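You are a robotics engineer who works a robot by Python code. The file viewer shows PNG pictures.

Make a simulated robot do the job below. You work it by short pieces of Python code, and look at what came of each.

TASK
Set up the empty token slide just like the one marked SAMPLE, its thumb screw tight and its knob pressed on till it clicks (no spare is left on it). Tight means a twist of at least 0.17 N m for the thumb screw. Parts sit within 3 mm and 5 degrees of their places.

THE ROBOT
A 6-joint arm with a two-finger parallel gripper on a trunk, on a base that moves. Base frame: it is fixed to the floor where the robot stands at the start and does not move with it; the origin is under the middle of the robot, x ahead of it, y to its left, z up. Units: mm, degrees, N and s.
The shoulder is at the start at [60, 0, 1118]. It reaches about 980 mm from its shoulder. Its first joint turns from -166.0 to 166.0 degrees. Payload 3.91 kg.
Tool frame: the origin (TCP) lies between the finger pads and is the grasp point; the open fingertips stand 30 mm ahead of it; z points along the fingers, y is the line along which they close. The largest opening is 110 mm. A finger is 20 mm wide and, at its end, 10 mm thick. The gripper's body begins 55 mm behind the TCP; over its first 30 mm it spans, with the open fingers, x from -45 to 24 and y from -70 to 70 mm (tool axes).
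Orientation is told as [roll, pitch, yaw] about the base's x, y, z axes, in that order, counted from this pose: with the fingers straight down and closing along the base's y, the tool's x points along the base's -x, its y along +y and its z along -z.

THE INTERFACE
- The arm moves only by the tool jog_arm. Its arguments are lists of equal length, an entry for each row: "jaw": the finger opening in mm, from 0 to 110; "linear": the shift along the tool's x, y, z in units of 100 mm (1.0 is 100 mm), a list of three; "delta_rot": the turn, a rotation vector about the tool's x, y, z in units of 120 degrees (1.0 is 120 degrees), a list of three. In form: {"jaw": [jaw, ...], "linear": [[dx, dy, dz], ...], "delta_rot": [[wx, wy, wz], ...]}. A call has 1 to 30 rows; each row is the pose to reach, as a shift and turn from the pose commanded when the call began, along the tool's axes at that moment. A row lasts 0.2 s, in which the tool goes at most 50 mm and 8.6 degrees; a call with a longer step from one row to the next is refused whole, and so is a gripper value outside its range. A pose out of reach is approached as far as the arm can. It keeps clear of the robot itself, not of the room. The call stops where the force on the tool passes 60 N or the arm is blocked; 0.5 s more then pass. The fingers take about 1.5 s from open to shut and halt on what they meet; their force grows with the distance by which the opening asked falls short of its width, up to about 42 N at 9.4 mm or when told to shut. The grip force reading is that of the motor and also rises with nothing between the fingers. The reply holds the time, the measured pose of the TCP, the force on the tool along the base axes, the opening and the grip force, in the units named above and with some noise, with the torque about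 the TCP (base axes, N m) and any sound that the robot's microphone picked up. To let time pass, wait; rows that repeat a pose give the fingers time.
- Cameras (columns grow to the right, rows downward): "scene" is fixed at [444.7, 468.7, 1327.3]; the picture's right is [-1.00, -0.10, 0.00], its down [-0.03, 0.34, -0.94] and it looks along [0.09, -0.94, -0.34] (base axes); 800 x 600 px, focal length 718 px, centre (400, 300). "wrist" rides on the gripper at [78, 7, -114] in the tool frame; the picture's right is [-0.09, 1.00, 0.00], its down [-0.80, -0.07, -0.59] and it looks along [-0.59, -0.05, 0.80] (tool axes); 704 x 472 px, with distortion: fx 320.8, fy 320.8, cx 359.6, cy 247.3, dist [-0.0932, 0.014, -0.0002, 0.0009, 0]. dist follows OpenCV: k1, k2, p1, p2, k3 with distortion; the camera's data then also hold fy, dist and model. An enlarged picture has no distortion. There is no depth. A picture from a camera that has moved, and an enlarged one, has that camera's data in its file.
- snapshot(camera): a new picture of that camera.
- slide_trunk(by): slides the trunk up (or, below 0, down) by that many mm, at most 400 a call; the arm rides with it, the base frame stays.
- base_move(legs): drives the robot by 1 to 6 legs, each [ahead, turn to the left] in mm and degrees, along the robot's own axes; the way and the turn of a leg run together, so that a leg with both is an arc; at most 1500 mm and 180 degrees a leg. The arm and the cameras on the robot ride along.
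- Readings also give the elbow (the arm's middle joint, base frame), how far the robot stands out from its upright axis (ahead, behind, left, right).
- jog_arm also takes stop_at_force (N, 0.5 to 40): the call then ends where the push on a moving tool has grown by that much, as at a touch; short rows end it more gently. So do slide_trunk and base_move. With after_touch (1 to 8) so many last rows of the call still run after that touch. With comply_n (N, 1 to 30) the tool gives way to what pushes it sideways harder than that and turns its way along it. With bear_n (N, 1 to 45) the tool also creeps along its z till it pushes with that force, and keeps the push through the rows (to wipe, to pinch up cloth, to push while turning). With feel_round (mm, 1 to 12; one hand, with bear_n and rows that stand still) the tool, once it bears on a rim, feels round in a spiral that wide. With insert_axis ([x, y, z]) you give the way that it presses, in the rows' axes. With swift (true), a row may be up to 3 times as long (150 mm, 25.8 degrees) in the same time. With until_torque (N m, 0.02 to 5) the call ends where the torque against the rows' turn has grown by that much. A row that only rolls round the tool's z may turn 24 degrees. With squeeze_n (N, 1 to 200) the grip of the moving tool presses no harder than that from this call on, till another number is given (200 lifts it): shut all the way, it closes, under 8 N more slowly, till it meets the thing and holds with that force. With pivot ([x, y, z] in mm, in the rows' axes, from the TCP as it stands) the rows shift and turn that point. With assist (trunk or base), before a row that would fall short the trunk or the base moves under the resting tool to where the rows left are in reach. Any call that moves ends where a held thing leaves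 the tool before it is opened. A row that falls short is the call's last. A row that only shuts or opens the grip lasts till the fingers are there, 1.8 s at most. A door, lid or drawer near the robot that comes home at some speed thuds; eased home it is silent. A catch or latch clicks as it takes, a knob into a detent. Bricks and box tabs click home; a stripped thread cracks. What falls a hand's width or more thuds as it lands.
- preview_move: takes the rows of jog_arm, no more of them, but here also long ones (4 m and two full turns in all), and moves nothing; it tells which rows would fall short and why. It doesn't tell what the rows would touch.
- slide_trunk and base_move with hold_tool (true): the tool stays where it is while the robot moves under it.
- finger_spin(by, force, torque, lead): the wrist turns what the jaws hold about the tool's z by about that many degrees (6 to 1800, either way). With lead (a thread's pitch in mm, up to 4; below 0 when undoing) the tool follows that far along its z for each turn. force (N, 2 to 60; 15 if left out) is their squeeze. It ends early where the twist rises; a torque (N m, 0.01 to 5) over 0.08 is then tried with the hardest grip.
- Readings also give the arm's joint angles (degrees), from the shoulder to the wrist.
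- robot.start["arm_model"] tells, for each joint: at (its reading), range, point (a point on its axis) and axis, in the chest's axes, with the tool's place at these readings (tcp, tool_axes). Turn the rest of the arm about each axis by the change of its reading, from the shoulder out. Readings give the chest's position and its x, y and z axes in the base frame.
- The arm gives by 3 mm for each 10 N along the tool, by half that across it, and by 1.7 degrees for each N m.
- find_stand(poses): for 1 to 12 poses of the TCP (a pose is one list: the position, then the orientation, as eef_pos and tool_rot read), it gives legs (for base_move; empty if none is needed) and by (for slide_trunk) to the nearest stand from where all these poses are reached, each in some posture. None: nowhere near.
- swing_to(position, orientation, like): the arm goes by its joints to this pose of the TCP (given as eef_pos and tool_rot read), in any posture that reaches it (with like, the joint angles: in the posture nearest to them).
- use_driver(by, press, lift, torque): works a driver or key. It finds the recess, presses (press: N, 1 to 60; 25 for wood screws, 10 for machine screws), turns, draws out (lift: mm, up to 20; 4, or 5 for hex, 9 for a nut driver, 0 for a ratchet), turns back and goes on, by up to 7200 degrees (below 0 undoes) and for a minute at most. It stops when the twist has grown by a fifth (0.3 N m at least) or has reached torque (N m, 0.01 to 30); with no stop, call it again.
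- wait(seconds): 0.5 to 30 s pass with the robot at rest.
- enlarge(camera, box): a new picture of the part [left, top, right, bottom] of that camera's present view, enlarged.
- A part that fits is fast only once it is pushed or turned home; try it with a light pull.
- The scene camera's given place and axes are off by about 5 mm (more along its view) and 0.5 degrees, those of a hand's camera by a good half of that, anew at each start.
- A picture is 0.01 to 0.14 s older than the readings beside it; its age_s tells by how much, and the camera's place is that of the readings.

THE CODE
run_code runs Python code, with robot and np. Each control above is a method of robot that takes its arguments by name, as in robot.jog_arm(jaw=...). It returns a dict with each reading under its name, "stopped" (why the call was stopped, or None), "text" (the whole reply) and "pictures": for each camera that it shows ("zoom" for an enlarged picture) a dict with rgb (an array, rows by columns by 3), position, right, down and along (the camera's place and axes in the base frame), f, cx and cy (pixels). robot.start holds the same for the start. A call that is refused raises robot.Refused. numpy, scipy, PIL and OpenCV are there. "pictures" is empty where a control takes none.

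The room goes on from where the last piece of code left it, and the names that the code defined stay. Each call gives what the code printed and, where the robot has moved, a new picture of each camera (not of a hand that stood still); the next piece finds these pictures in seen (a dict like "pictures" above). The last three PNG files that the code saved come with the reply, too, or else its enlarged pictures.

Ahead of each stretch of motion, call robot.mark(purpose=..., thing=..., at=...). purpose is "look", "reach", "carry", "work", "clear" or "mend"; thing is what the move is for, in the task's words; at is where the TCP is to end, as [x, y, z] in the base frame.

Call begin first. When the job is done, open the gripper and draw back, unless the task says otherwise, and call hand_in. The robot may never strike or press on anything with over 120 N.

Request:
begin()

```text
The code runs in /workdir/runs/start0.
time: 0.0
eef_pos: [139.0, -431.5, 1143.8]
tool_rot: [0.1, 0.0, 0.0]
force: [0.3, -0.3, 0.0]
moment: [0.01, 0.03, -0.01]
finger_gap: 109.8
gripper_force: 0.1
joint angles: [79.7, 9.2, 0.0, 111.4, 0.0, 59.3, -79.7]
elbow: [75.5, -99.4, 1507.3]
trunk travel left (down, up): [-543.0, 67.0]
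robot x, y, heading: [-3.9, -0.6, 0.1]
stands out: [260.0, 260.0, 263.0, 502.0]
chest position: [0.2, -0.2, 1117.3]
chest axes: [[1.0, 0.0001, 0.0], [-0.0001, 1.0, 0.0], [0.0, 0.0, 1.0]]
at 0 s; pictures: scene, wrist
```

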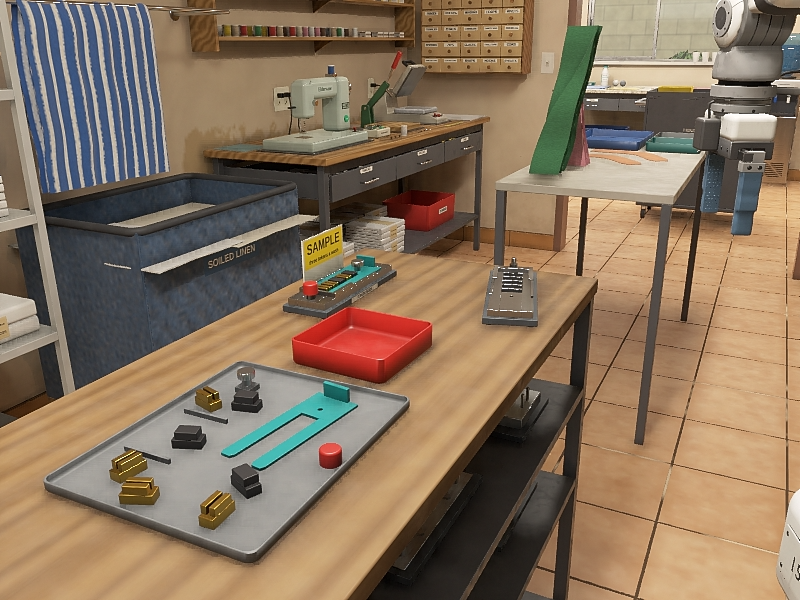

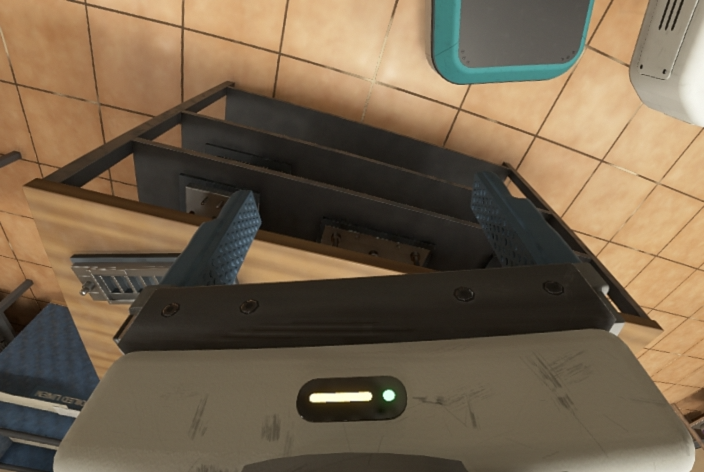

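```python
print(robot.start.keys())
for k,v in robot.start.items():
    if k!='pictures': print(k,v)
for k,p in robot.start['pictures'].items():
    print(k,{a:b for a,b in p.items() if a!='rgb'})
z1=robot.enlarge(camera='scene',box=[270,215,410,320])
z2=robot.enlarge(camera='scene',box=[450,245,570,335])
z3=robot.enlarge(camera='scene',box=[90,345,370,555])
print(z1['text'])
```

```text
dict_keys(['stopped', 'text', 'time', 'eef_pos', 'tool_rot', 'force', 'moment', 'finger_gap', 'gripper_force', 'joint angles', 'elbow', 'trunk travel left (down, up)', 'robot x, y, heading', 'stands out', 'chest position', 'chest axes', 'pictures', 'arm_model'])
stopped None
text time: 0.0
eef_pos: [139.0, -431.5, 1143.8]
tool_rot: [0.1, 0.0, 0.0]
force: [0.3, -0.3, 0.0]
moment: [0.01, 0.03, -0.01]
finger_gap: 109.8
gripper_force: 0.1
joint angles: [79.7, 9.2, 0.0, 111.4, 0.0, 59.3, -79.7]
elbow: [75.5, -99.4, 1507.3]
trunk travel left (down, up): [-543.0, 67.0]
robot x, y, heading: [-3.9, -0.6, 0.1]
stands out: [260.0, 260.0, 263.0, 502.0]
chest position: [0.2, -0.2, 1117.3]
chest axes: [[1.0, 0.0001, 0.0], [-0.0001, 1.0, 0.0], [0.0, 0.0, 1.0]]
time 0.0
eef_pos [139.0, -431.5, 1143.8]
tool_rot [0.1, 0.0, 0.0]
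force [0.3, -0.3, 0.0]
moment [0.01, 0.03, -0.01]
finger_gap 109.8
gripper_force 0.1
joint angles [79.7, 9.2, 0.0, 111.4, 0.0, 59.3, -79.7]
elbow [75.5, -99.4, 1507.3]
trunk travel left (down, up) [-543.0, 67.0]
robot x, y, heading [-3.9, -0.6, 0.1]
stands out [260.0, 260.0, 263.0, 502.0]
chest position [0.2, -0.2, 1117.3]
chest axes [[1.0, 0.0001, 0.0], [-0.0001, 1.0, 0.0], [0.0, 0.0, 1.0]]
arm_model {'at': [79.71, 9.25, 0.0, 111.41, 0.0, 59.34, -79.71], 'range': [[-164.0, 164.0], [-84.0, 118.0], [0.0, 0.0], [2.0, 147.0], [-164.0, 164.0], [-115.0, 115.0], [-172.0, 172.0]], 'point': [[60.0, 0.0, -159.8], [60.0, 0.0, 0.2], [63.5, -18.9, 118.6], [78.2, -99.9, 388.9], [99.8, -219.1, 361.0], [138.5, -432.1, 232.7], [138.5, -432.1, 162.7]], 'axis': [[0.0, 0.0, -1.0], [0.9839, 0.1787, 0.0], [0.0, 0.0, 0.0], [0.9839, 0.1787, 0.0], [0.1537, -0.8464, -0.5099], [0.9839, 0.1787, -0.0001], [-0.0001, 0.0, -1.0]], 'slides': [False, False, False, False, False, False, False], 'tcp': [138.5, -432.1, 27.7], 'tool_axes': [[-1.0, 0.0, 0.0001], [0.0, 1.0, 0.0], [-0.0001, 0.0, -1.0]]}
scene {'position': array([ 444.7,  468.7, 1327.3]), 'right': array([-0.9952, -0.0975,  0.    ]), 'down': array([-0.0333,  0.3405, -0.9396]), 'along': array([ 0.0916, -0.9352, -0.3422]), 'f': 717.6, 'cx': 400.0, 'cy': 300.0, 'age_s': 0.07}
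wrist {'position': array([  61.3, -426. , 1259. ]), 'right': array([ 8.830e-02,  9.961e-01, -4.000e-04]), 'down': array([ 0.8014, -0.0708,  0.5939]), 'along': array([ 0.5916, -0.0527, -0.8045]), 'f': 320.8, 'cx': 359.6, 'cy': 247.3, 'fy': 320.8, 'dist': array([-0.0932,  0.014 , -0.0002,  0.0009,  0.    ]), 'model': 'radial', 'age_s': 0.026}
5.71 times; it has an f, cx and cy of its own
at 0 s; pictures: 002_zoom.png, 003_zoom.png, 004_zoom.png
```

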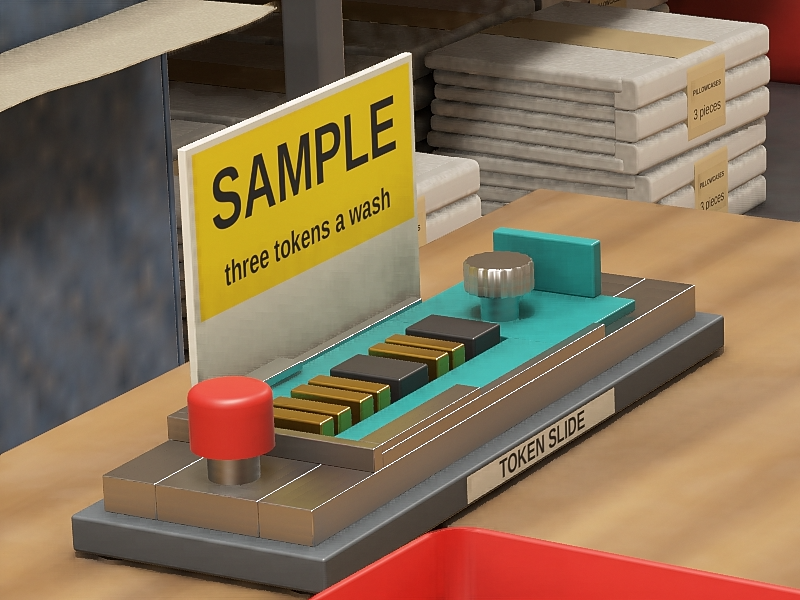

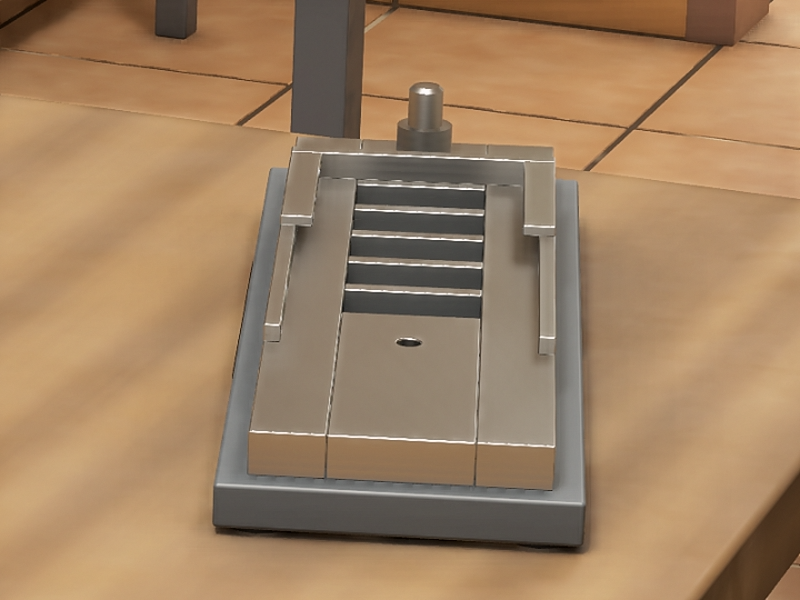

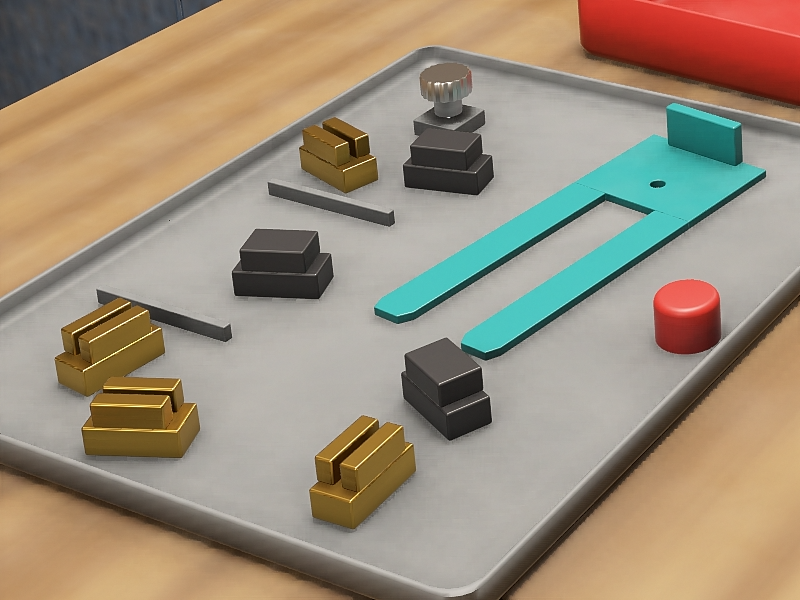

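```python
import cv2
from PIL import Image
from scipy.spatial.transform import Rotation as Rot
def ray(p,u,v):
    f=p['f']; fy=p.get('fy',f)
    if 'dist' in p and p['dist'] is not None and np.any(p['dist']):
        K=np.array([[f,0,p['cx']],[0,fy,p['cy']],[0,0,1]])
        x,y=cv2.undistortPoints(np.array([[[u,v]]],float),K,np.array(p['dist'],float))[0,0]
    else:
        x=(u-p['cx'])/f; y=(v-p['cy'])/fy
    d=np.array(p['along'])+x*np.array(p['right'])+y*np.array(p['down'])
    return np.array(p['position'],float),d/np.linalg.norm(d)
def onz(p,u,v,z):
    o,d=ray(p,u,v); return o+d*(z-o[2])/d[2]
def proj(p,X):
    X=np.atleast_2d(np.array(X,float))-p['position']
    x=X@p['right']/(X@p['along']); y=X@p['down']/(X@p['along'])
    if 'dist' in p and p['dist'] is not None and np.any(p['dist']):
        k1,k2,p1,p2,k3=p['dist']; r2=x*x+y*y; s=1+k1*r2+k2*r2*r2+k3*r2**3
        x,y=x*s+2*p1*x*y+p2*(r2+2*x*x), y*s+p1*(r2+2*y*y)+2*p2*x*y
    return np.stack([p['f']*x+p['cx'],p.get('fy',p['f'])*y+p['cy']],1)
def tri(*obs):
    A=np.zeros((3,3));b=np.zeros(3);rs=[]
    for p,u,v in obs:
        o,d=ray(p,u,v);M=np.eye(3)-np.outer(d,d);A+=M;b+=M@o;rs.append((o,M))
    X=np.linalg.solve(A,b)
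    return X,[float(np.linalg.norm(M@(X-o))) for o,M in rs]
np.set_printoptions(precision=2,suppress=True)
Z={}
def zoom(name,cam,box):
    r=robot.enlarge(camera=cam,box=box); Z[name]=r['pictures']['zoom']; return Z[name]
Z['samp']=z1['pictures']['zoom'];Z['empty']=z2['pictures']['zoom'];Z['tray']=z3['pictures']['zoom']
S0=robot.start['pictures']['scene'];W0=robot.start['pictures']['wrist']
zoom('w_empty','wrist',[50,225,200,325])
zoom('trayA','scene',[100,430,240,535])
zoom('trayB','scene',[165,355,298,455])
print({a:b for a,b in Z['w_empty'].items() if a!='rgb'},Z['w_empty']['rgb'].shape)
print(tri((S0,597,277),(W0,24,184)))
```

```text
{'position': array([  61.3, -426. , 1259. ]), 'right': array([ 0.09,  1.  , -0.  ]), 'down': array([ 0.8 , -0.07,  0.59]), 'along': array([ 0.59, -0.05, -0.8 ]), 'f': 1265.0, 'cx': 1349.5, 'cy': 115.4, 'age_s': 0.026} (474, 704, 3)
(array([ 187.6 , -911.27,  883.57]), [1.3817673426097095, 1.3817673426098678])
at 0 s; pictures: 005_zoom.png, 006_zoom.png, 007_zoom.png
```

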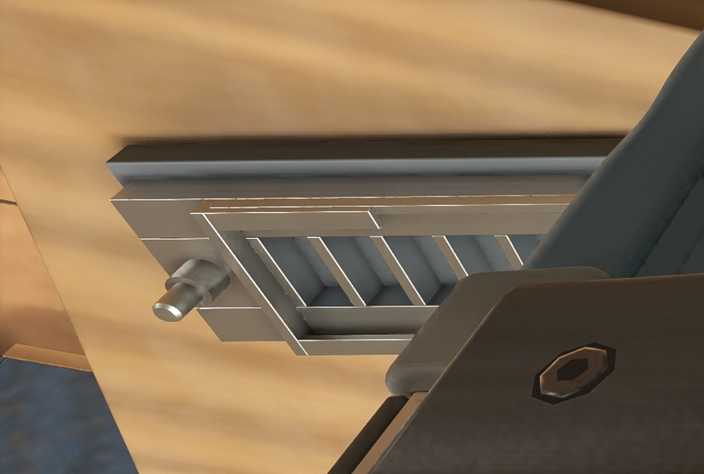

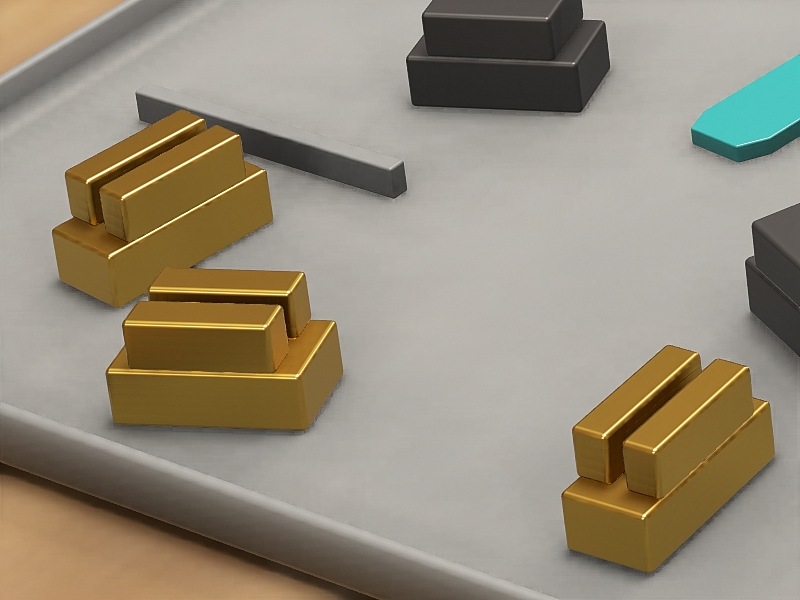

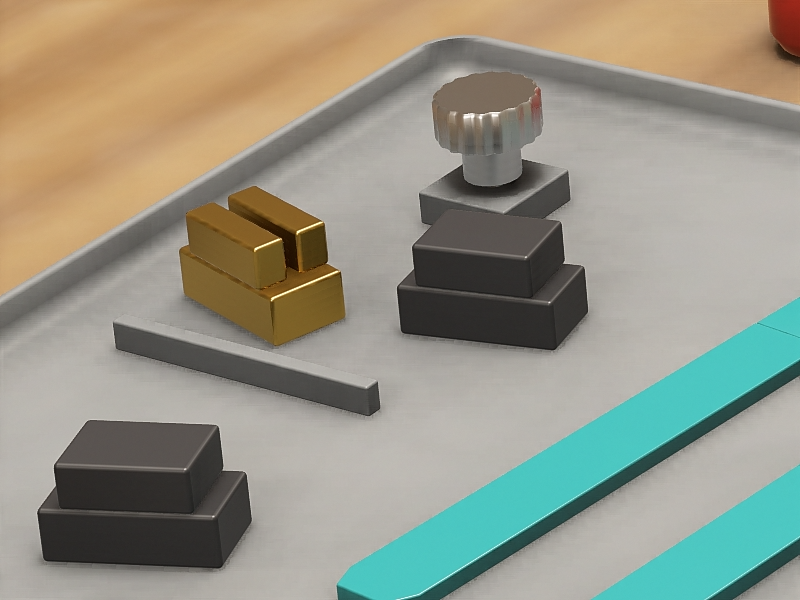

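```python
E=Z['empty'];WE=Z['w_empty']
print('pin top',tri((E,426,86),(WE,167,311)))
print('base corner top',tri((E,577,182),(WE,107,162)))
print('body corner top',tri((E,553,148),(WE,111,200)))
print('body corner top2',tri((E,297,136),(WE,220,341)))
print('lip end',tri((E,555,226),(WE,371,210)))
print('pocket',tri((E,358,184),(WE,303,306)),tri((E,485,189),(WE,258,238)))
zt=884
for n,(u,v) in dict(trayFL=(45,485),trayFR=(253,558),trayBR=(409,400),trayBL=(240,362),table1=(597,277),table2=(345,600),table3=(385,252),table4=(0,428),binA=(293,360),binB=(381,383),binC=(431,345),sampA=(283,312),sampB=(326,319),sampC=(397,277),emptyA=(482,324),emptyB=(537,327)).items():
    print(n,onz(S0,u,v,zt))
# top-down rectified map
def rectify(p,x0,x1,y0,y1,z,s):
    xs=np.arange(x1,x0,-1/s); ys=np.arange(y1,y0,-1/s)
    X,Y=np.meshgrid(xs,ys,indexing='ij')
    uv=proj(p,np.stack([X.ravel(),Y.ravel(),np.full(X.size,z)],1)).astype(np.float32)
    return cv2.remap(p['rgb'],uv[:,0].reshape(X.shape),uv[:,1].reshape(X.shape),cv2.INTER_LINEAR)
Image.fromarray(rectify(S0,100,1000,-1150,50,zt,0.9)).save('map.png')
```

```text
pin top (array([ 355.18, -888.37,  926.88]), [1.0250487285857335, 1.0250487285858518])
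base corner top (array([ 308.62, -905.83,  894.03]), [1.861190308963098, 1.8611903089630575])
body corner top (array([ 316.9 , -899.76,  906.34]), [1.9553882335967196, 1.9553882335963988])
body corner top2 (array([ 391.42, -907.4 ,  905.22]), [1.6613256119923903, 1.6613256119925046])
lip end (array([ 324.14, -800.14,  914.29]), [1.5289370893568697, 1.5289370893567698])
pocket (array([ 375.26, -862.64,  905.29]), [1.9751342011596444, 1.9751342011598838]) (array([ 339.3 , -857.79,  906.32]), [1.8556005230665815, 1.8556005230667054])
trayFL [ 881.11 -137.49  884.  ]
trayFR [629.51 -48.13 884.  ]
trayBR [ 514.48 -364.21  884.  ]
trayBL [ 769.93 -456.93  884.  ]
table1 [ 188.25 -913.23  884.  ]
table2 [537.55  -4.98 884.  ]
table3 [  626.61 -1048.27   884.  ]
table4 [1001.56 -244.44  884.  ]
binA [ 694.61 -471.28  884.  ]
binB [ 556.88 -409.52  884.  ]
binC [ 496.11 -545.9   884.  ]
sampA [ 758.44 -662.87  884.  ]
sampB [ 678.19 -637.66  884.  ]
sampC [ 582.24 -874.63  884.  ]
emptyA [ 417.13 -640.61  884.  ]
emptyB [ 327.7  -636.17  884.  ]
at 0 s; pictures: map.png
```

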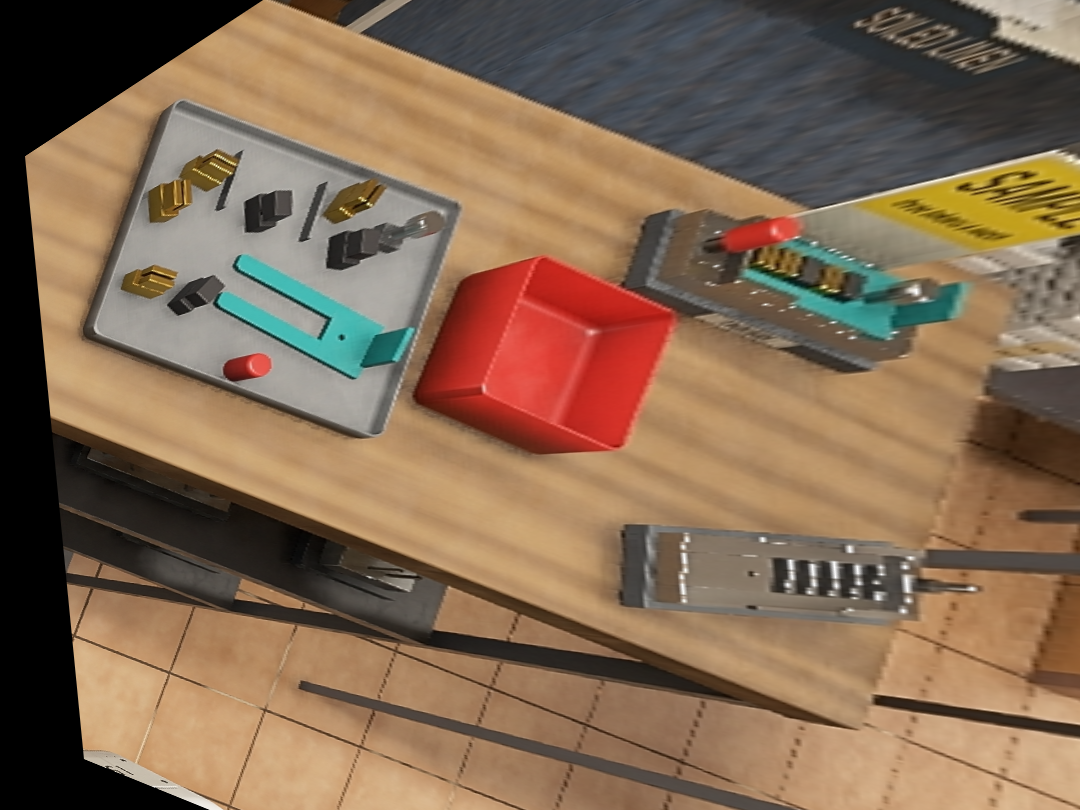

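```python
nv=np.array([0.933,-0.359,0]);tv=np.array([0.359,0.933,0])
for n,(u,v,z) in dict(foot1=(232,84,0),foot2=(505,163,0),top1=(24,184,884),top2=(664,329,884)).items():
    X=onz(W0,u,v,z);print(n,X,X@nv,X@tv)
for z in (0,150,300):
    print(z,[onz(W0,u,v,z) for u,v in [(432,10),(432,60),(460,84),(560,76),(585,50),(594,3)]])
T=Z['tray']
for n,(u,v,z) in dict(b1=(358,447,910),b2=(137,397,910),b3=(106,322,910),b4=(335,134,910),k1=(443,359,910),k2=(280,240,910),k3=(446,140,910),screw=(445,74,922),knob=(687,295,908),tab=(704,113,912),p1=(385,315,889),p2=(473,352,889),hole=(657,184,889)).items():
    X=onz(T,u,v,z);print(n,X,round(X@nv),round(X@tv))
poses=[[680,-110,930,0,0,-30],[775,-135,930,0,0,-90],[770,-330,930,0,0,30],[735,-375,945,0,0,-50],[355,-888,950,0,0,-94],[360,-850,938,0,0,-94],[370,-640,945,0,0,-4],[355,-888,1050,0,0,-94],[775,-135,1030,0,0,-90]]
print(robot.find_stand(poses=poses))
zoom('base','wrist',[400,0,704,200])
```

```text
foot1 [ 207.73 -907.77    0.  ] 519.7045586828023 -772.3696809404037
foot2 [605.16 133.95   0.  ] 516.5292980098016 342.22612439497
top1 [ 186.22 -909.08  884.  ] 500.1014491441058 -781.3180906806308
top2 [593.61 138.5  884.  ] 504.1173539215418 342.3223343850412
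0 [array([  46.6 , -187.91,    0.  ]), array([ 198.49, -184.84,    0.  ]), array([284.97, -80.59,   0.  ]), array([275.45, 290.24,   0.  ]), array([190.98, 363.87,   0.  ]), array([ 47.36, 358.31,   0.  ])]
150 [array([  48.35, -216.28,  150.  ]), array([ 182.15, -213.57,  150.  ]), array([ 258.32, -121.74,  150.  ]), array([249.93, 204.9 , 150.  ]), array([175.53, 269.77, 150.  ]), array([ 49.02, 264.86, 150.  ])]
300 [array([  50.1 , -244.65,  300.  ]), array([ 165.8, -242.3,  300. ]), array([ 231.67, -162.89,  300.  ]), array([224.42, 119.57, 300.  ]), array([160.08, 175.66, 300.  ]), array([ 50.68, 171.42, 300.  ])]
b1 [677.73 -92.19 910.  ] 665 157
b2 [ 764.25 -112.65  910.  ] 753 169
b3 [ 796.64 -157.42  910.  ] 800 139
b4 [ 764.66 -312.04  910.  ] 825 -17
k1 [ 664.96 -145.94  910.  ] 673 103
k2 [ 754.64 -221.33  910.  ] 784 64
k3 [ 714.36 -311.27  910.  ] 778 -34
screw [ 726.26 -351.67  922.  ] 804 -67
knob [ 586.34 -200.04  908.  ] 619 24
tab [ 605.97 -344.1   912.  ] 689 -104
p1 [ 707.79 -204.39  889.  ] 734 63
p2 [ 666.11 -182.57  889.  ] 687 69
hole [ 623.05 -318.95  889.  ] 696 -74
{'stopped': None, 'text': 'legs: [[0.0, -76.0], [309.2, 0.0], [0.0, 61.0]]\nby: 0.0', 'legs': [[0.0, -76.0], [309.2, 0.0], [0.0, 61.0]], 'by': 0.0, 'pictures': {}}
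at 0 s; pictures: scene, wrist, 009_zoom.png
```

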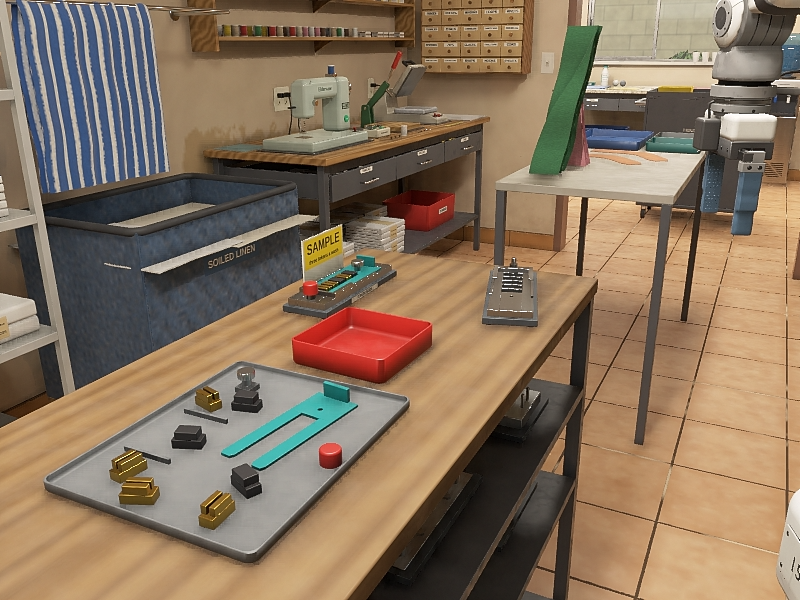

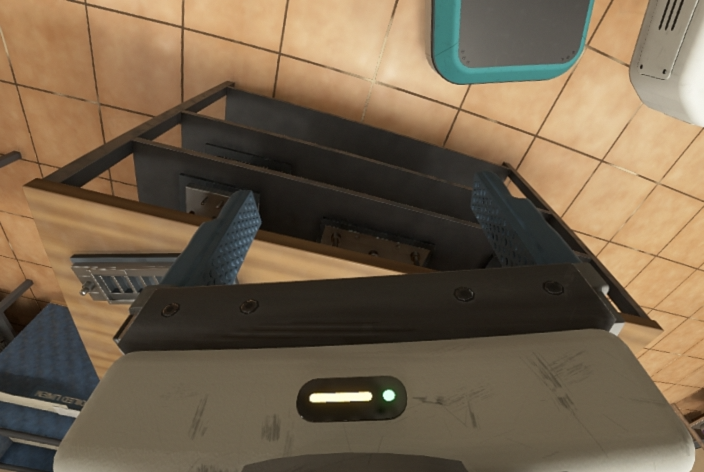

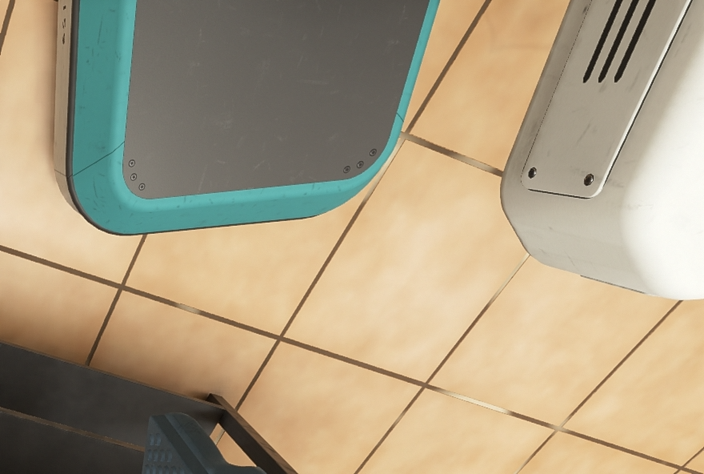

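```python
robot.mark(purpose='reach',thing='parts tray and empty token slide',at=[510,-390,1144])
r=robot.base_move(legs=[[0,107],[-235,0],[-120,-42]])
print(r['text'])
```

```text
time: 9.1
eef_pos: [508.7, -415.1, 1145.0]
tool_rot: [0.0, 0.0, 63.1]
force: [0.4, 0.6, -0.4]
moment: [0.01, -0.02, 0.01]
finger_gap: 109.8
gripper_force: 0.1
joint angles: [79.6, 9.2, 0.0, 111.4, 0.0, 59.3, -79.6]
elbow: [184.1, -319.9, 1507.0]
trunk travel left (down, up): [-543.0, 67.0]
robot x, y, heading: [58.5, -343.7, 63.3]
stands out: [260.0, 260.0, 263.0, 502.0]
chest position: [59.8, -343.9, 1116.7]
chest axes: [[0.452, 0.892, 0.0], [-0.892, 0.452, -0.0002], [-0.0002, 0.0001, 1.0]]
at 9 s; pictures: scene, wrist
```

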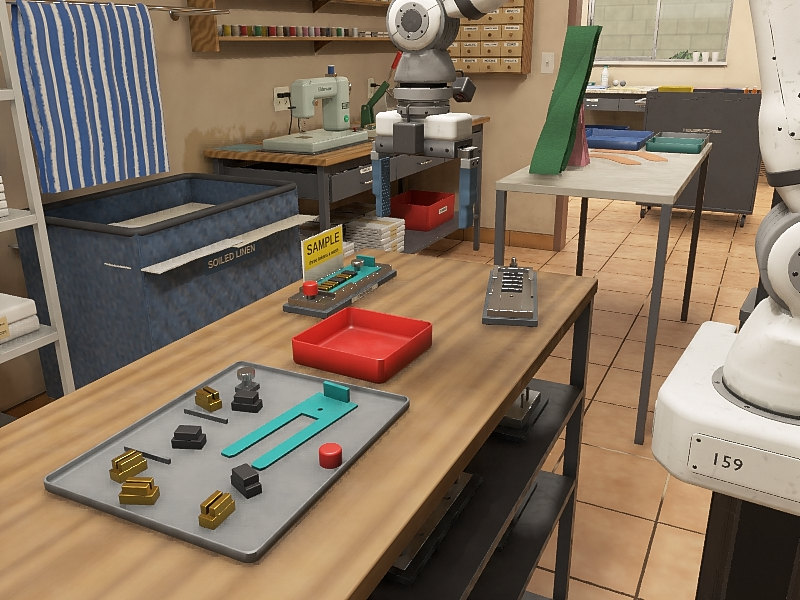

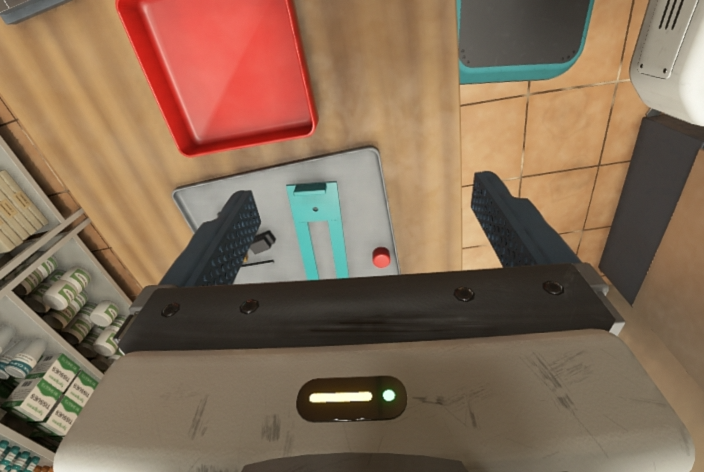

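```python
last=r
S1=seen['scene'];W1=seen['wrist']
zoom('w1_fork','wrist',[260,170,410,285])
zoom('s1_hand','scene',[355,120,505,240])
zoom('w1_fing','wrist',[150,150,590,300])
print({a:b for a,b in W1.items() if a!='rgb'})
```

```text
{'position': array([ 466.5, -481.7, 1259.1]), 'right': array([-0.85,  0.53, -0.  ]), 'down': array([0.43, 0.68, 0.59]), 'along': array([ 0.32,  0.5 , -0.8 ]), 'f': 320.8, 'cx': 359.6, 'cy': 247.3, 'fy': 320.8, 'dist': array([-0.09,  0.01, -0.  ,  0.  ,  0.  ]), 'model': 'radial', 'age_s': 0.039}
at 9 s; pictures: 013_zoom.png, 014_zoom.png, 015_zoom.png
```

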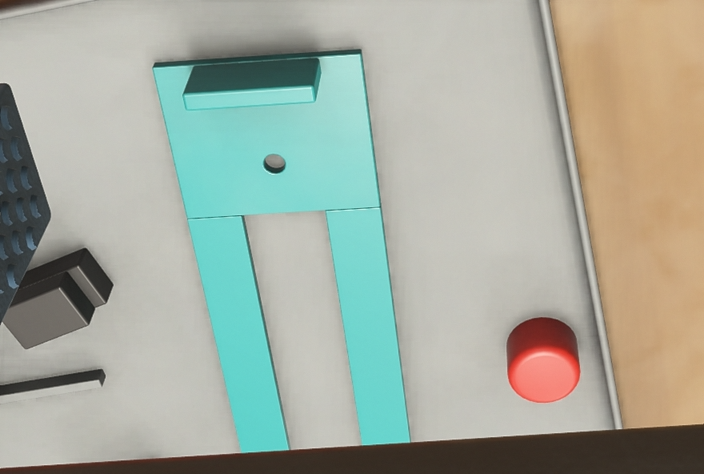

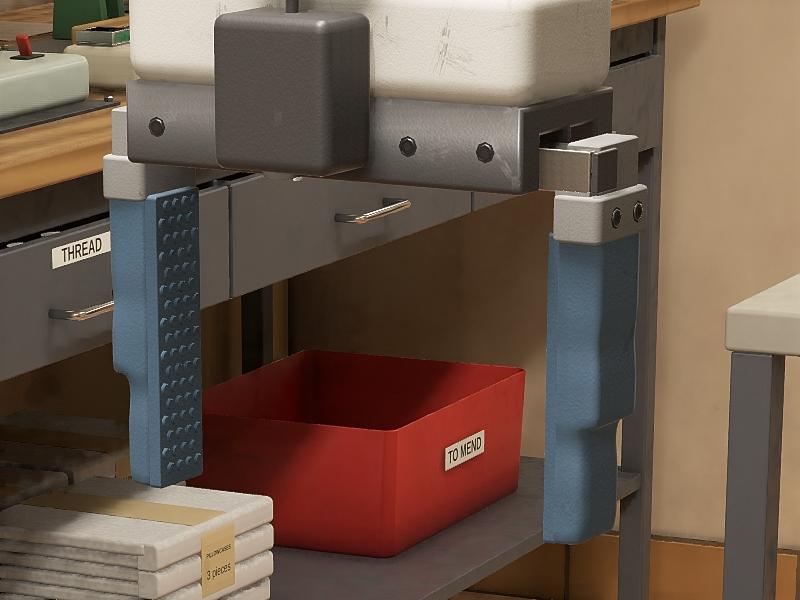

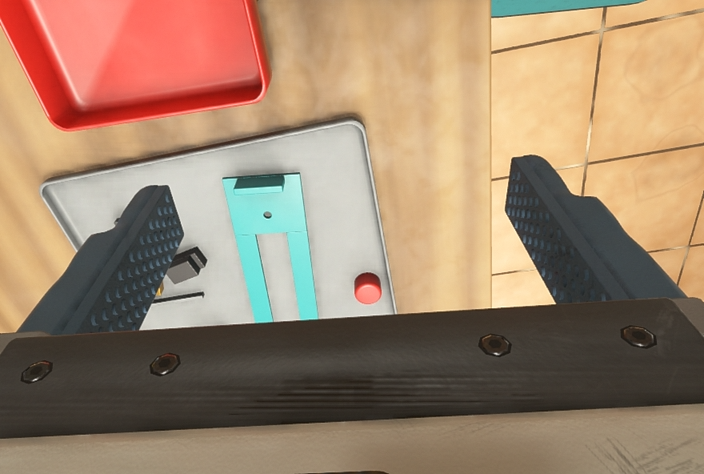

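```python
np.set_printoptions(precision=3,suppress=True)
R0=np.diag([-1.,1,-1])
def rpy2R(a): return Rot.from_euler('xyz',a,degrees=True).as_matrix()@R0
def R2rpy(R): return Rot.from_matrix(R@R0).as_euler('xyz',degrees=True)
def camR(p): return np.stack([p['right'],p['down'],p['along']],1)
s=robot.snapshot(camera='wrist');print(s.keys(),s['text'])
for i in range(5):
    p=robot.snapshot(camera='wrist')['pictures']['wrist'];print(p['position'],p['right']*10,p['along']*10)
for rr,p in ((robot.start,W0),(last,W1)):
    R=rpy2R(rr['tool_rot']);print(R.T@(p['position']-rr['eef_pos']));print((R.T@camR(p)).T*10)
print(last['pictures'].keys())
if 'wrist' in last['pictures']:
    p=last['pictures']['wrist'];R=rpy2R(last['tool_rot']);print(R.T@(p['position']-last['eef_pos']));print((R.T@camR(p)).T*10)
F=Z['w1_fork']
for n,a,b in [('hole',(657,184),(274.5,163.5)),('knobtop',(686,294),(544,375)),('corner',(766,171),(361,54)),('corner2',(656,135),(153,68)),('in1',(606,195),(243,215)),('in2',(655,210),(326,211)),('tabtop',(739,126),(313,102)),('tabtop2',(668,107),(185,109)),('k3top',(467,153),(89,323))]:
    print(n,tri((T,*a),(F,*b)))
R=rpy2R(last['tool_rot'])
pts=np.array([[10,-54.9,30],[-10,-54.9,30],[10,54.9,30],[-10,54.9,30]])@R.T+last['eef_pos']
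print(proj(Z['w1_fing'],pts));print(proj(Z['s1_hand'],pts))
```

```text
dict_keys(['stopped', 'text', 'taken', 'pictures']) taken
[ 466.5 -481.7 1259.1] [-8.479  5.303 -0.009] [ 3.159  5.038 -8.04 ]
[ 466.5 -481.7 1259.1] [-8.479  5.303 -0.009] [ 3.159  5.038 -8.04 ]
[ 466.5 -481.7 1259.1] [-8.479  5.303 -0.009] [ 3.159  5.038 -8.04 ]
[ 466.5 -481.7 1259.1] [-8.479  5.303 -0.009] [ 3.159  5.038 -8.04 ]
[ 466.5 -481.7 1259.1] [-8.479  5.303 -0.009] [ 3.159  5.038 -8.04 ]
[  77.7      5.701 -115.19 ]
[[-0.883  9.961  0.021]
 [-8.014 -0.698 -5.94 ]
 [-5.916 -0.541  8.044]]
[  78.486    7.502 -114.1  ]
[[-0.893  9.961  0.009]
 [-8.008 -0.712 -5.946]
 [-5.922 -0.538  8.04 ]]
dict_keys([])
hole (array([ 628.224, -331.801,  882.849]), [2.4780699318115014, 2.4780699318115573])
knobtop (array([ 592.399, -217.826,  897.953]), [2.028253784758043, 2.028253784758314])
corner (array([ 581.838, -348.734,  882.566]), [2.683223790471752, 2.683223790471647])
corner2 (array([ 639.215, -379.578,  882.647]), [3.2887598892985896, 3.2887598892984586])
in1 (array([ 649.247, -321.23 ,  882.21 ]), [2.731457255772502, 2.731457255772814])
in2 (array([ 624.267, -308.01 ,  883.222]), [2.5173340012786567, 2.5173340012787655])
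tabtop (array([ 595.084, -351.216,  903.944]), [3.7748054808602545, 3.7748054808603584])
tabtop2 (array([ 630.556, -369.387,  902.67 ]), [3.1111200606795, 3.11112006067937])
k3top (array([ 711.54 , -322.284,  899.861]), [3.0342471154730837, 3.034247115472967])
[[164.49  192.389]
 [181.289 243.295]
 [503.488 164.604]
 [496.655 219.31 ]]
[[179.617 455.415]
 [136.728 470.187]
 [550.538 509.351]
 [511.678 526.048]]
at 9 s; pictures: none, as the robot has not moved
```

```python
zoom('w1_fL','wrist',[180,175,297,254])
zoom('w1_fR','wrist',[440,160,557,239])
zoom('s1_tips','scene',[365,165,498,265])
```

```text
at 9 s; pictures: 022_zoom.png, 023_zoom.png, 024_zoom.png
```

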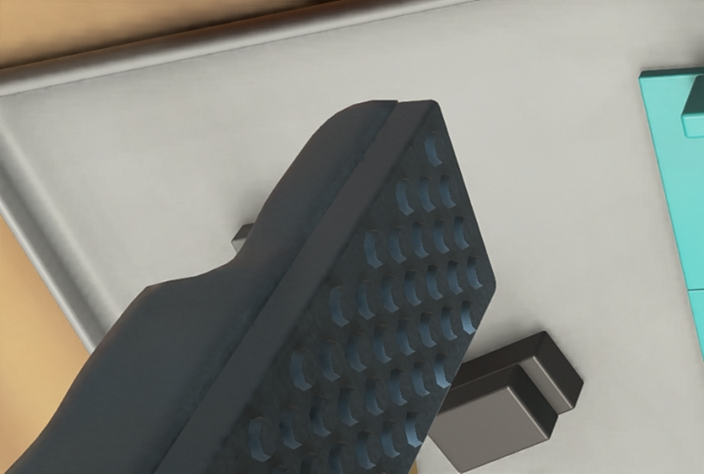

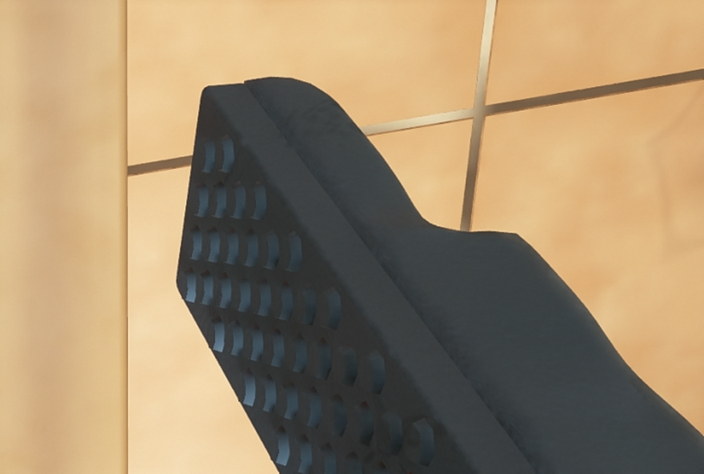

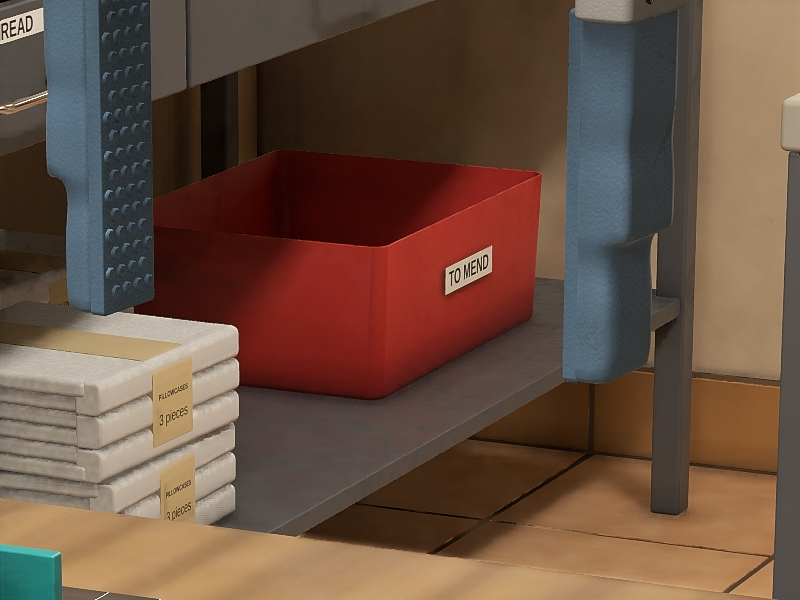

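```python
from scipy.optimize import least_squares
MOUNT=[]
def addmount(rr,p):
    R=rpy2R(rr['tool_rot']);MOUNT.append((R.T@(p['position']-rr['eef_pos']),R.T@camR(p)))
addmount(robot.start,W0);addmount(last,W1)
def nominal():
    return np.mean([m[0] for m in MOUNT],0),Rot.from_matrix([m[1] for m in MOUNT]).mean().as_matrix()
def toolpose(p):
    tc,rc=nominal();R=Rot.from_matrix(camR(p)).as_matrix()@rc.T
    return p['position']-R@tc,R
def isscene(p): return np.linalg.norm(p['position']-S0['position'])<1
CAL=dict(w=np.zeros(6),s=np.zeros(6))
def cor(p,cal=None):
    cal=cal or CAL
    e=cal['s'] if isscene(p) else cal['w']
    Rc=Rot.from_matrix(camR(p)).as_matrix()
    q=dict(p);q['position']=p['position']+Rc@e[:3]
    Rn=Rc@Rot.from_rotvec(np.radians(e[3:])).as_matrix()
    q['right'],q['down'],q['along']=Rn.T
    return q
Z['S0']=S0;Z['W0']=W0;Z['W1']=W1
OBS={}  # name -> list (view,u,v)
def ob(n,*a):
    for view,u,v in a: OBS.setdefault(n,[]).append((view,u,v))
ob('pin',('empty',426,86),('w_empty',167,311))
ob('basec',('empty',577,182),('w_empty',107,162))
ob('bodyc1',('empty',553,148),('w_empty',111,200))
ob('bodyc2',('empty',297,136),('w_empty',220,341))
ob('lipend',('empty',555,226),('w_empty',371,210))
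for n,a,b in [('hole',(657,184),(274.5,163.5)),('corner',(766,171),(361,54)),('in1',(606,195),(243,215)),('in2',(655,210),(326,211)),('k3top',(467,153),(89,323))]:
    ob(n,('tray',*a),('w1_fork',*b))
# hand-fixed points: (view, wristview for pose, sx, sy, gap, u, v)
HOBS=[('w1_fL','W1',1,-1,109.8,438,99),('w1_fL','W1',-1,-1,109.8,497,288),('w1_fR','W1',1,1,109.8,202,86),('w1_fR','W1',-1,1,109.8,175,288),
      ('s1_tips','W1',1,-1,109.8,154,299),('s1_tips','W1',-1,-1,109.8,105,316),('s1_tips','W1',-1,1,109.8,562,380)]
def BA(verbose=True):
    names=[n for n in OBS if len(OBS[n])>1]
    X0=[tri(*[(cor(Z[v]),a,b) for v,a,b in OBS[n]])[0] for n in names]
    views={v for n in names for v,_,_ in OBS[n]}|{h[0] for h in HOBS}
    tp={h[1]:toolpose(Z[h[1]]) for h in HOBS}
    def res(x):
        cal=dict(w=x[:6],s=x[6:12]);w,e,zt=x[12:15]
        C={v:cor(Z[v],cal) for v in views}
        r=[x[:3]/2.5,x[3:6]/0.3,x[6:9]/np.array([5,5,8]),x[9:12]/0.5,[(w-9.7)/.7,(e-.5)/.5,(zt-30)/.5]]
        for i,n in enumerate(names):
            for v,a,b in OBS[n]: r.append((proj(C[v],x[15+3*i:18+3*i])[0]-[a,b])/1.5)
        for v,wv,sx,sy,g,a,b in HOBS:
            P,R=tp[wv];r.append((proj(C[v],P+R@[sx*w,sy*(g/2+e),zt])[0]-[a,b])/2)
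        return np.concatenate(r)
    x0=np.concatenate([CAL['w'],CAL['s'],[9.7,.5,30],np.ravel(X0)])
    s=least_squares(res,x0,loss='soft_l1')
    CAL['w']=s.x[:6];CAL['s']=s.x[6:12]
    sd=np.sqrt(np.diag(np.linalg.inv(s.jac.T@s.jac)))
    P={n:s.x[15+3*i:18+3*i] for i,n in enumerate(names)}
    if verbose:
        print('w',s.x[:6],sd[:6]);print('s',s.x[6:12],sd[6:12]);print('fing',s.x[12:15],'rms',np.sqrt(np.mean(s.fun**2)),'max',np.abs(s.fun).max())
        for n in names: print(n,P[n],[ (v,round(float(np.linalg.norm(proj(cor(Z[v]),P[n])[0]-[a,b])),1)) for v,a,b in OBS[n]])
    return P
P=BA()
```

```text
w [-0.49   1.413  0.07  -0.219 -0.133 -0.119] [0.778 0.849 1.097 0.27  0.239 0.097]
s [-2.007 -0.922  0.159  0.19  -0.279  0.372] [4.054 2.997 5.113 0.178 0.262 0.164]
fing [ 9.776  0.675 30.035] rms 0.347475007510515 max 1.282908589639457
pin [ 362.536 -896.527  927.255] [('empty', 1.3), ('w_empty', 1.9)]
basec [ 315.658 -915.073  893.417] [('empty', 0.4), ('w_empty', 0.6)]
bodyc1 [ 323.912 -908.9    905.863] [('empty', 0.8), ('w_empty', 1.1)]
bodyc2 [ 399.059 -915.92   905.533] [('empty', 0.1), ('w_empty', 0.2)]
lipend [ 331.018 -807.193  914.208] [('empty', 0.5), ('w_empty', 0.6)]
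hole [ 632.78  -331.003  887.05 ] [('tray', 0.7), ('w1_fork', 0.5)]
corner [ 586.553 -348.035  886.739] [('tray', 0.1), ('w1_fork', 0.0)]
in1 [ 653.854 -320.39   886.472] [('tray', 0.0), ('w1_fork', 0.0)]
in2 [ 628.846 -307.281  887.376] [('tray', 0.4), ('w1_fork', 0.3)]
k3top [ 716.119 -321.263  904.254] [('tray', 0.8), ('w1_fork', 0.6)]
at 9 s; pictures: none, as the robot has not moved
```

```python
A=cor(Z['trayA']);B=cor(Z['trayB']);Tc=cor(T)
def quad(p,pts,z):
    X=np.array([onz(p,u,v,z) for u,v in pts]);c=X.mean(0)
    e1=(X[1]-X[0]+X[2]-X[3])/2;e2=(X[3]-X[0]+X[2]-X[1])/2
    return c,round(np.linalg.norm(e1),2),round(np.degrees(np.arctan2(e1[1],e1[0])),2),round(np.linalg.norm(e2),2),round(np.degrees(np.arctan2(e2[1],e2[0])),2)
zi=904.3
print('b1',quad(A,[(573,429),(668,345),(751,365),(657,455)],zi))
print('b2',quad(A,[(122,321),(272,325),(306,271),(163,268)],zi))
print('b3',quad(A,[(65,172),(182,110),(242,133),(121,199)],zi))
print('b4',quad(B,[(185,210),(258,249),(326,224),(252,186)],zi))
print('k3',quad(B,[(412,247),(532,259),(563,221),(448,209)],zi))
print('k2',quad(B,[(54,464),(189,471),(220,425),(88,420)],zi))
print('k1',quad(Tc,[(405,353),(443,381),(482,367),(442,337)],zi))
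Image.fromarray(rectify(cor(Z['samp']),560,800,-950,-620,915,3)).save('samp.png')
Image.fromarray(rectify(Tc,560,850,-420,-60,zi,3)).save('tray.png')
zoom('samp2','scene',[305,258,372,308]);Image.fromarray(Z['samp2']['rgb']).save('samp2.png')
```

```text
b1 (array([ 690.465, -109.308,  904.3  ]), np.float64(26.93), np.float64(-106.81), np.float64(17.43), np.float64(162.91))
b2 (array([ 781.223, -131.803,  904.3  ]), np.float64(26.89), np.float64(-177.25), np.float64(16.69), np.float64(-87.79))
b3 (array([ 814.19 , -176.313,  904.3  ]), np.float64(26.69), np.float64(-117.85), np.float64(16.85), np.float64(153.76))
b4 (array([ 781.284, -335.698,  904.3  ]), np.float64(27.57), np.float64(143.82), np.float64(16.29), np.float64(-130.17))
k3 (array([ 728.53 , -332.315,  904.3  ]), np.float64(26.99), np.float64(173.0), np.float64(17.89), np.float64(-95.99))
k2 (array([ 770.047, -239.683,  904.3  ]), np.float64(26.86), np.float64(-179.93), np.float64(17.27), np.float64(-89.4))
k1 (array([ 677.176, -161.238,  904.3  ]), np.float64(26.5), np.float64(139.31), np.float64(15.44), np.float64(-135.41))
at 9 s; pictures: samp.png, tray.png, samp2.png
```

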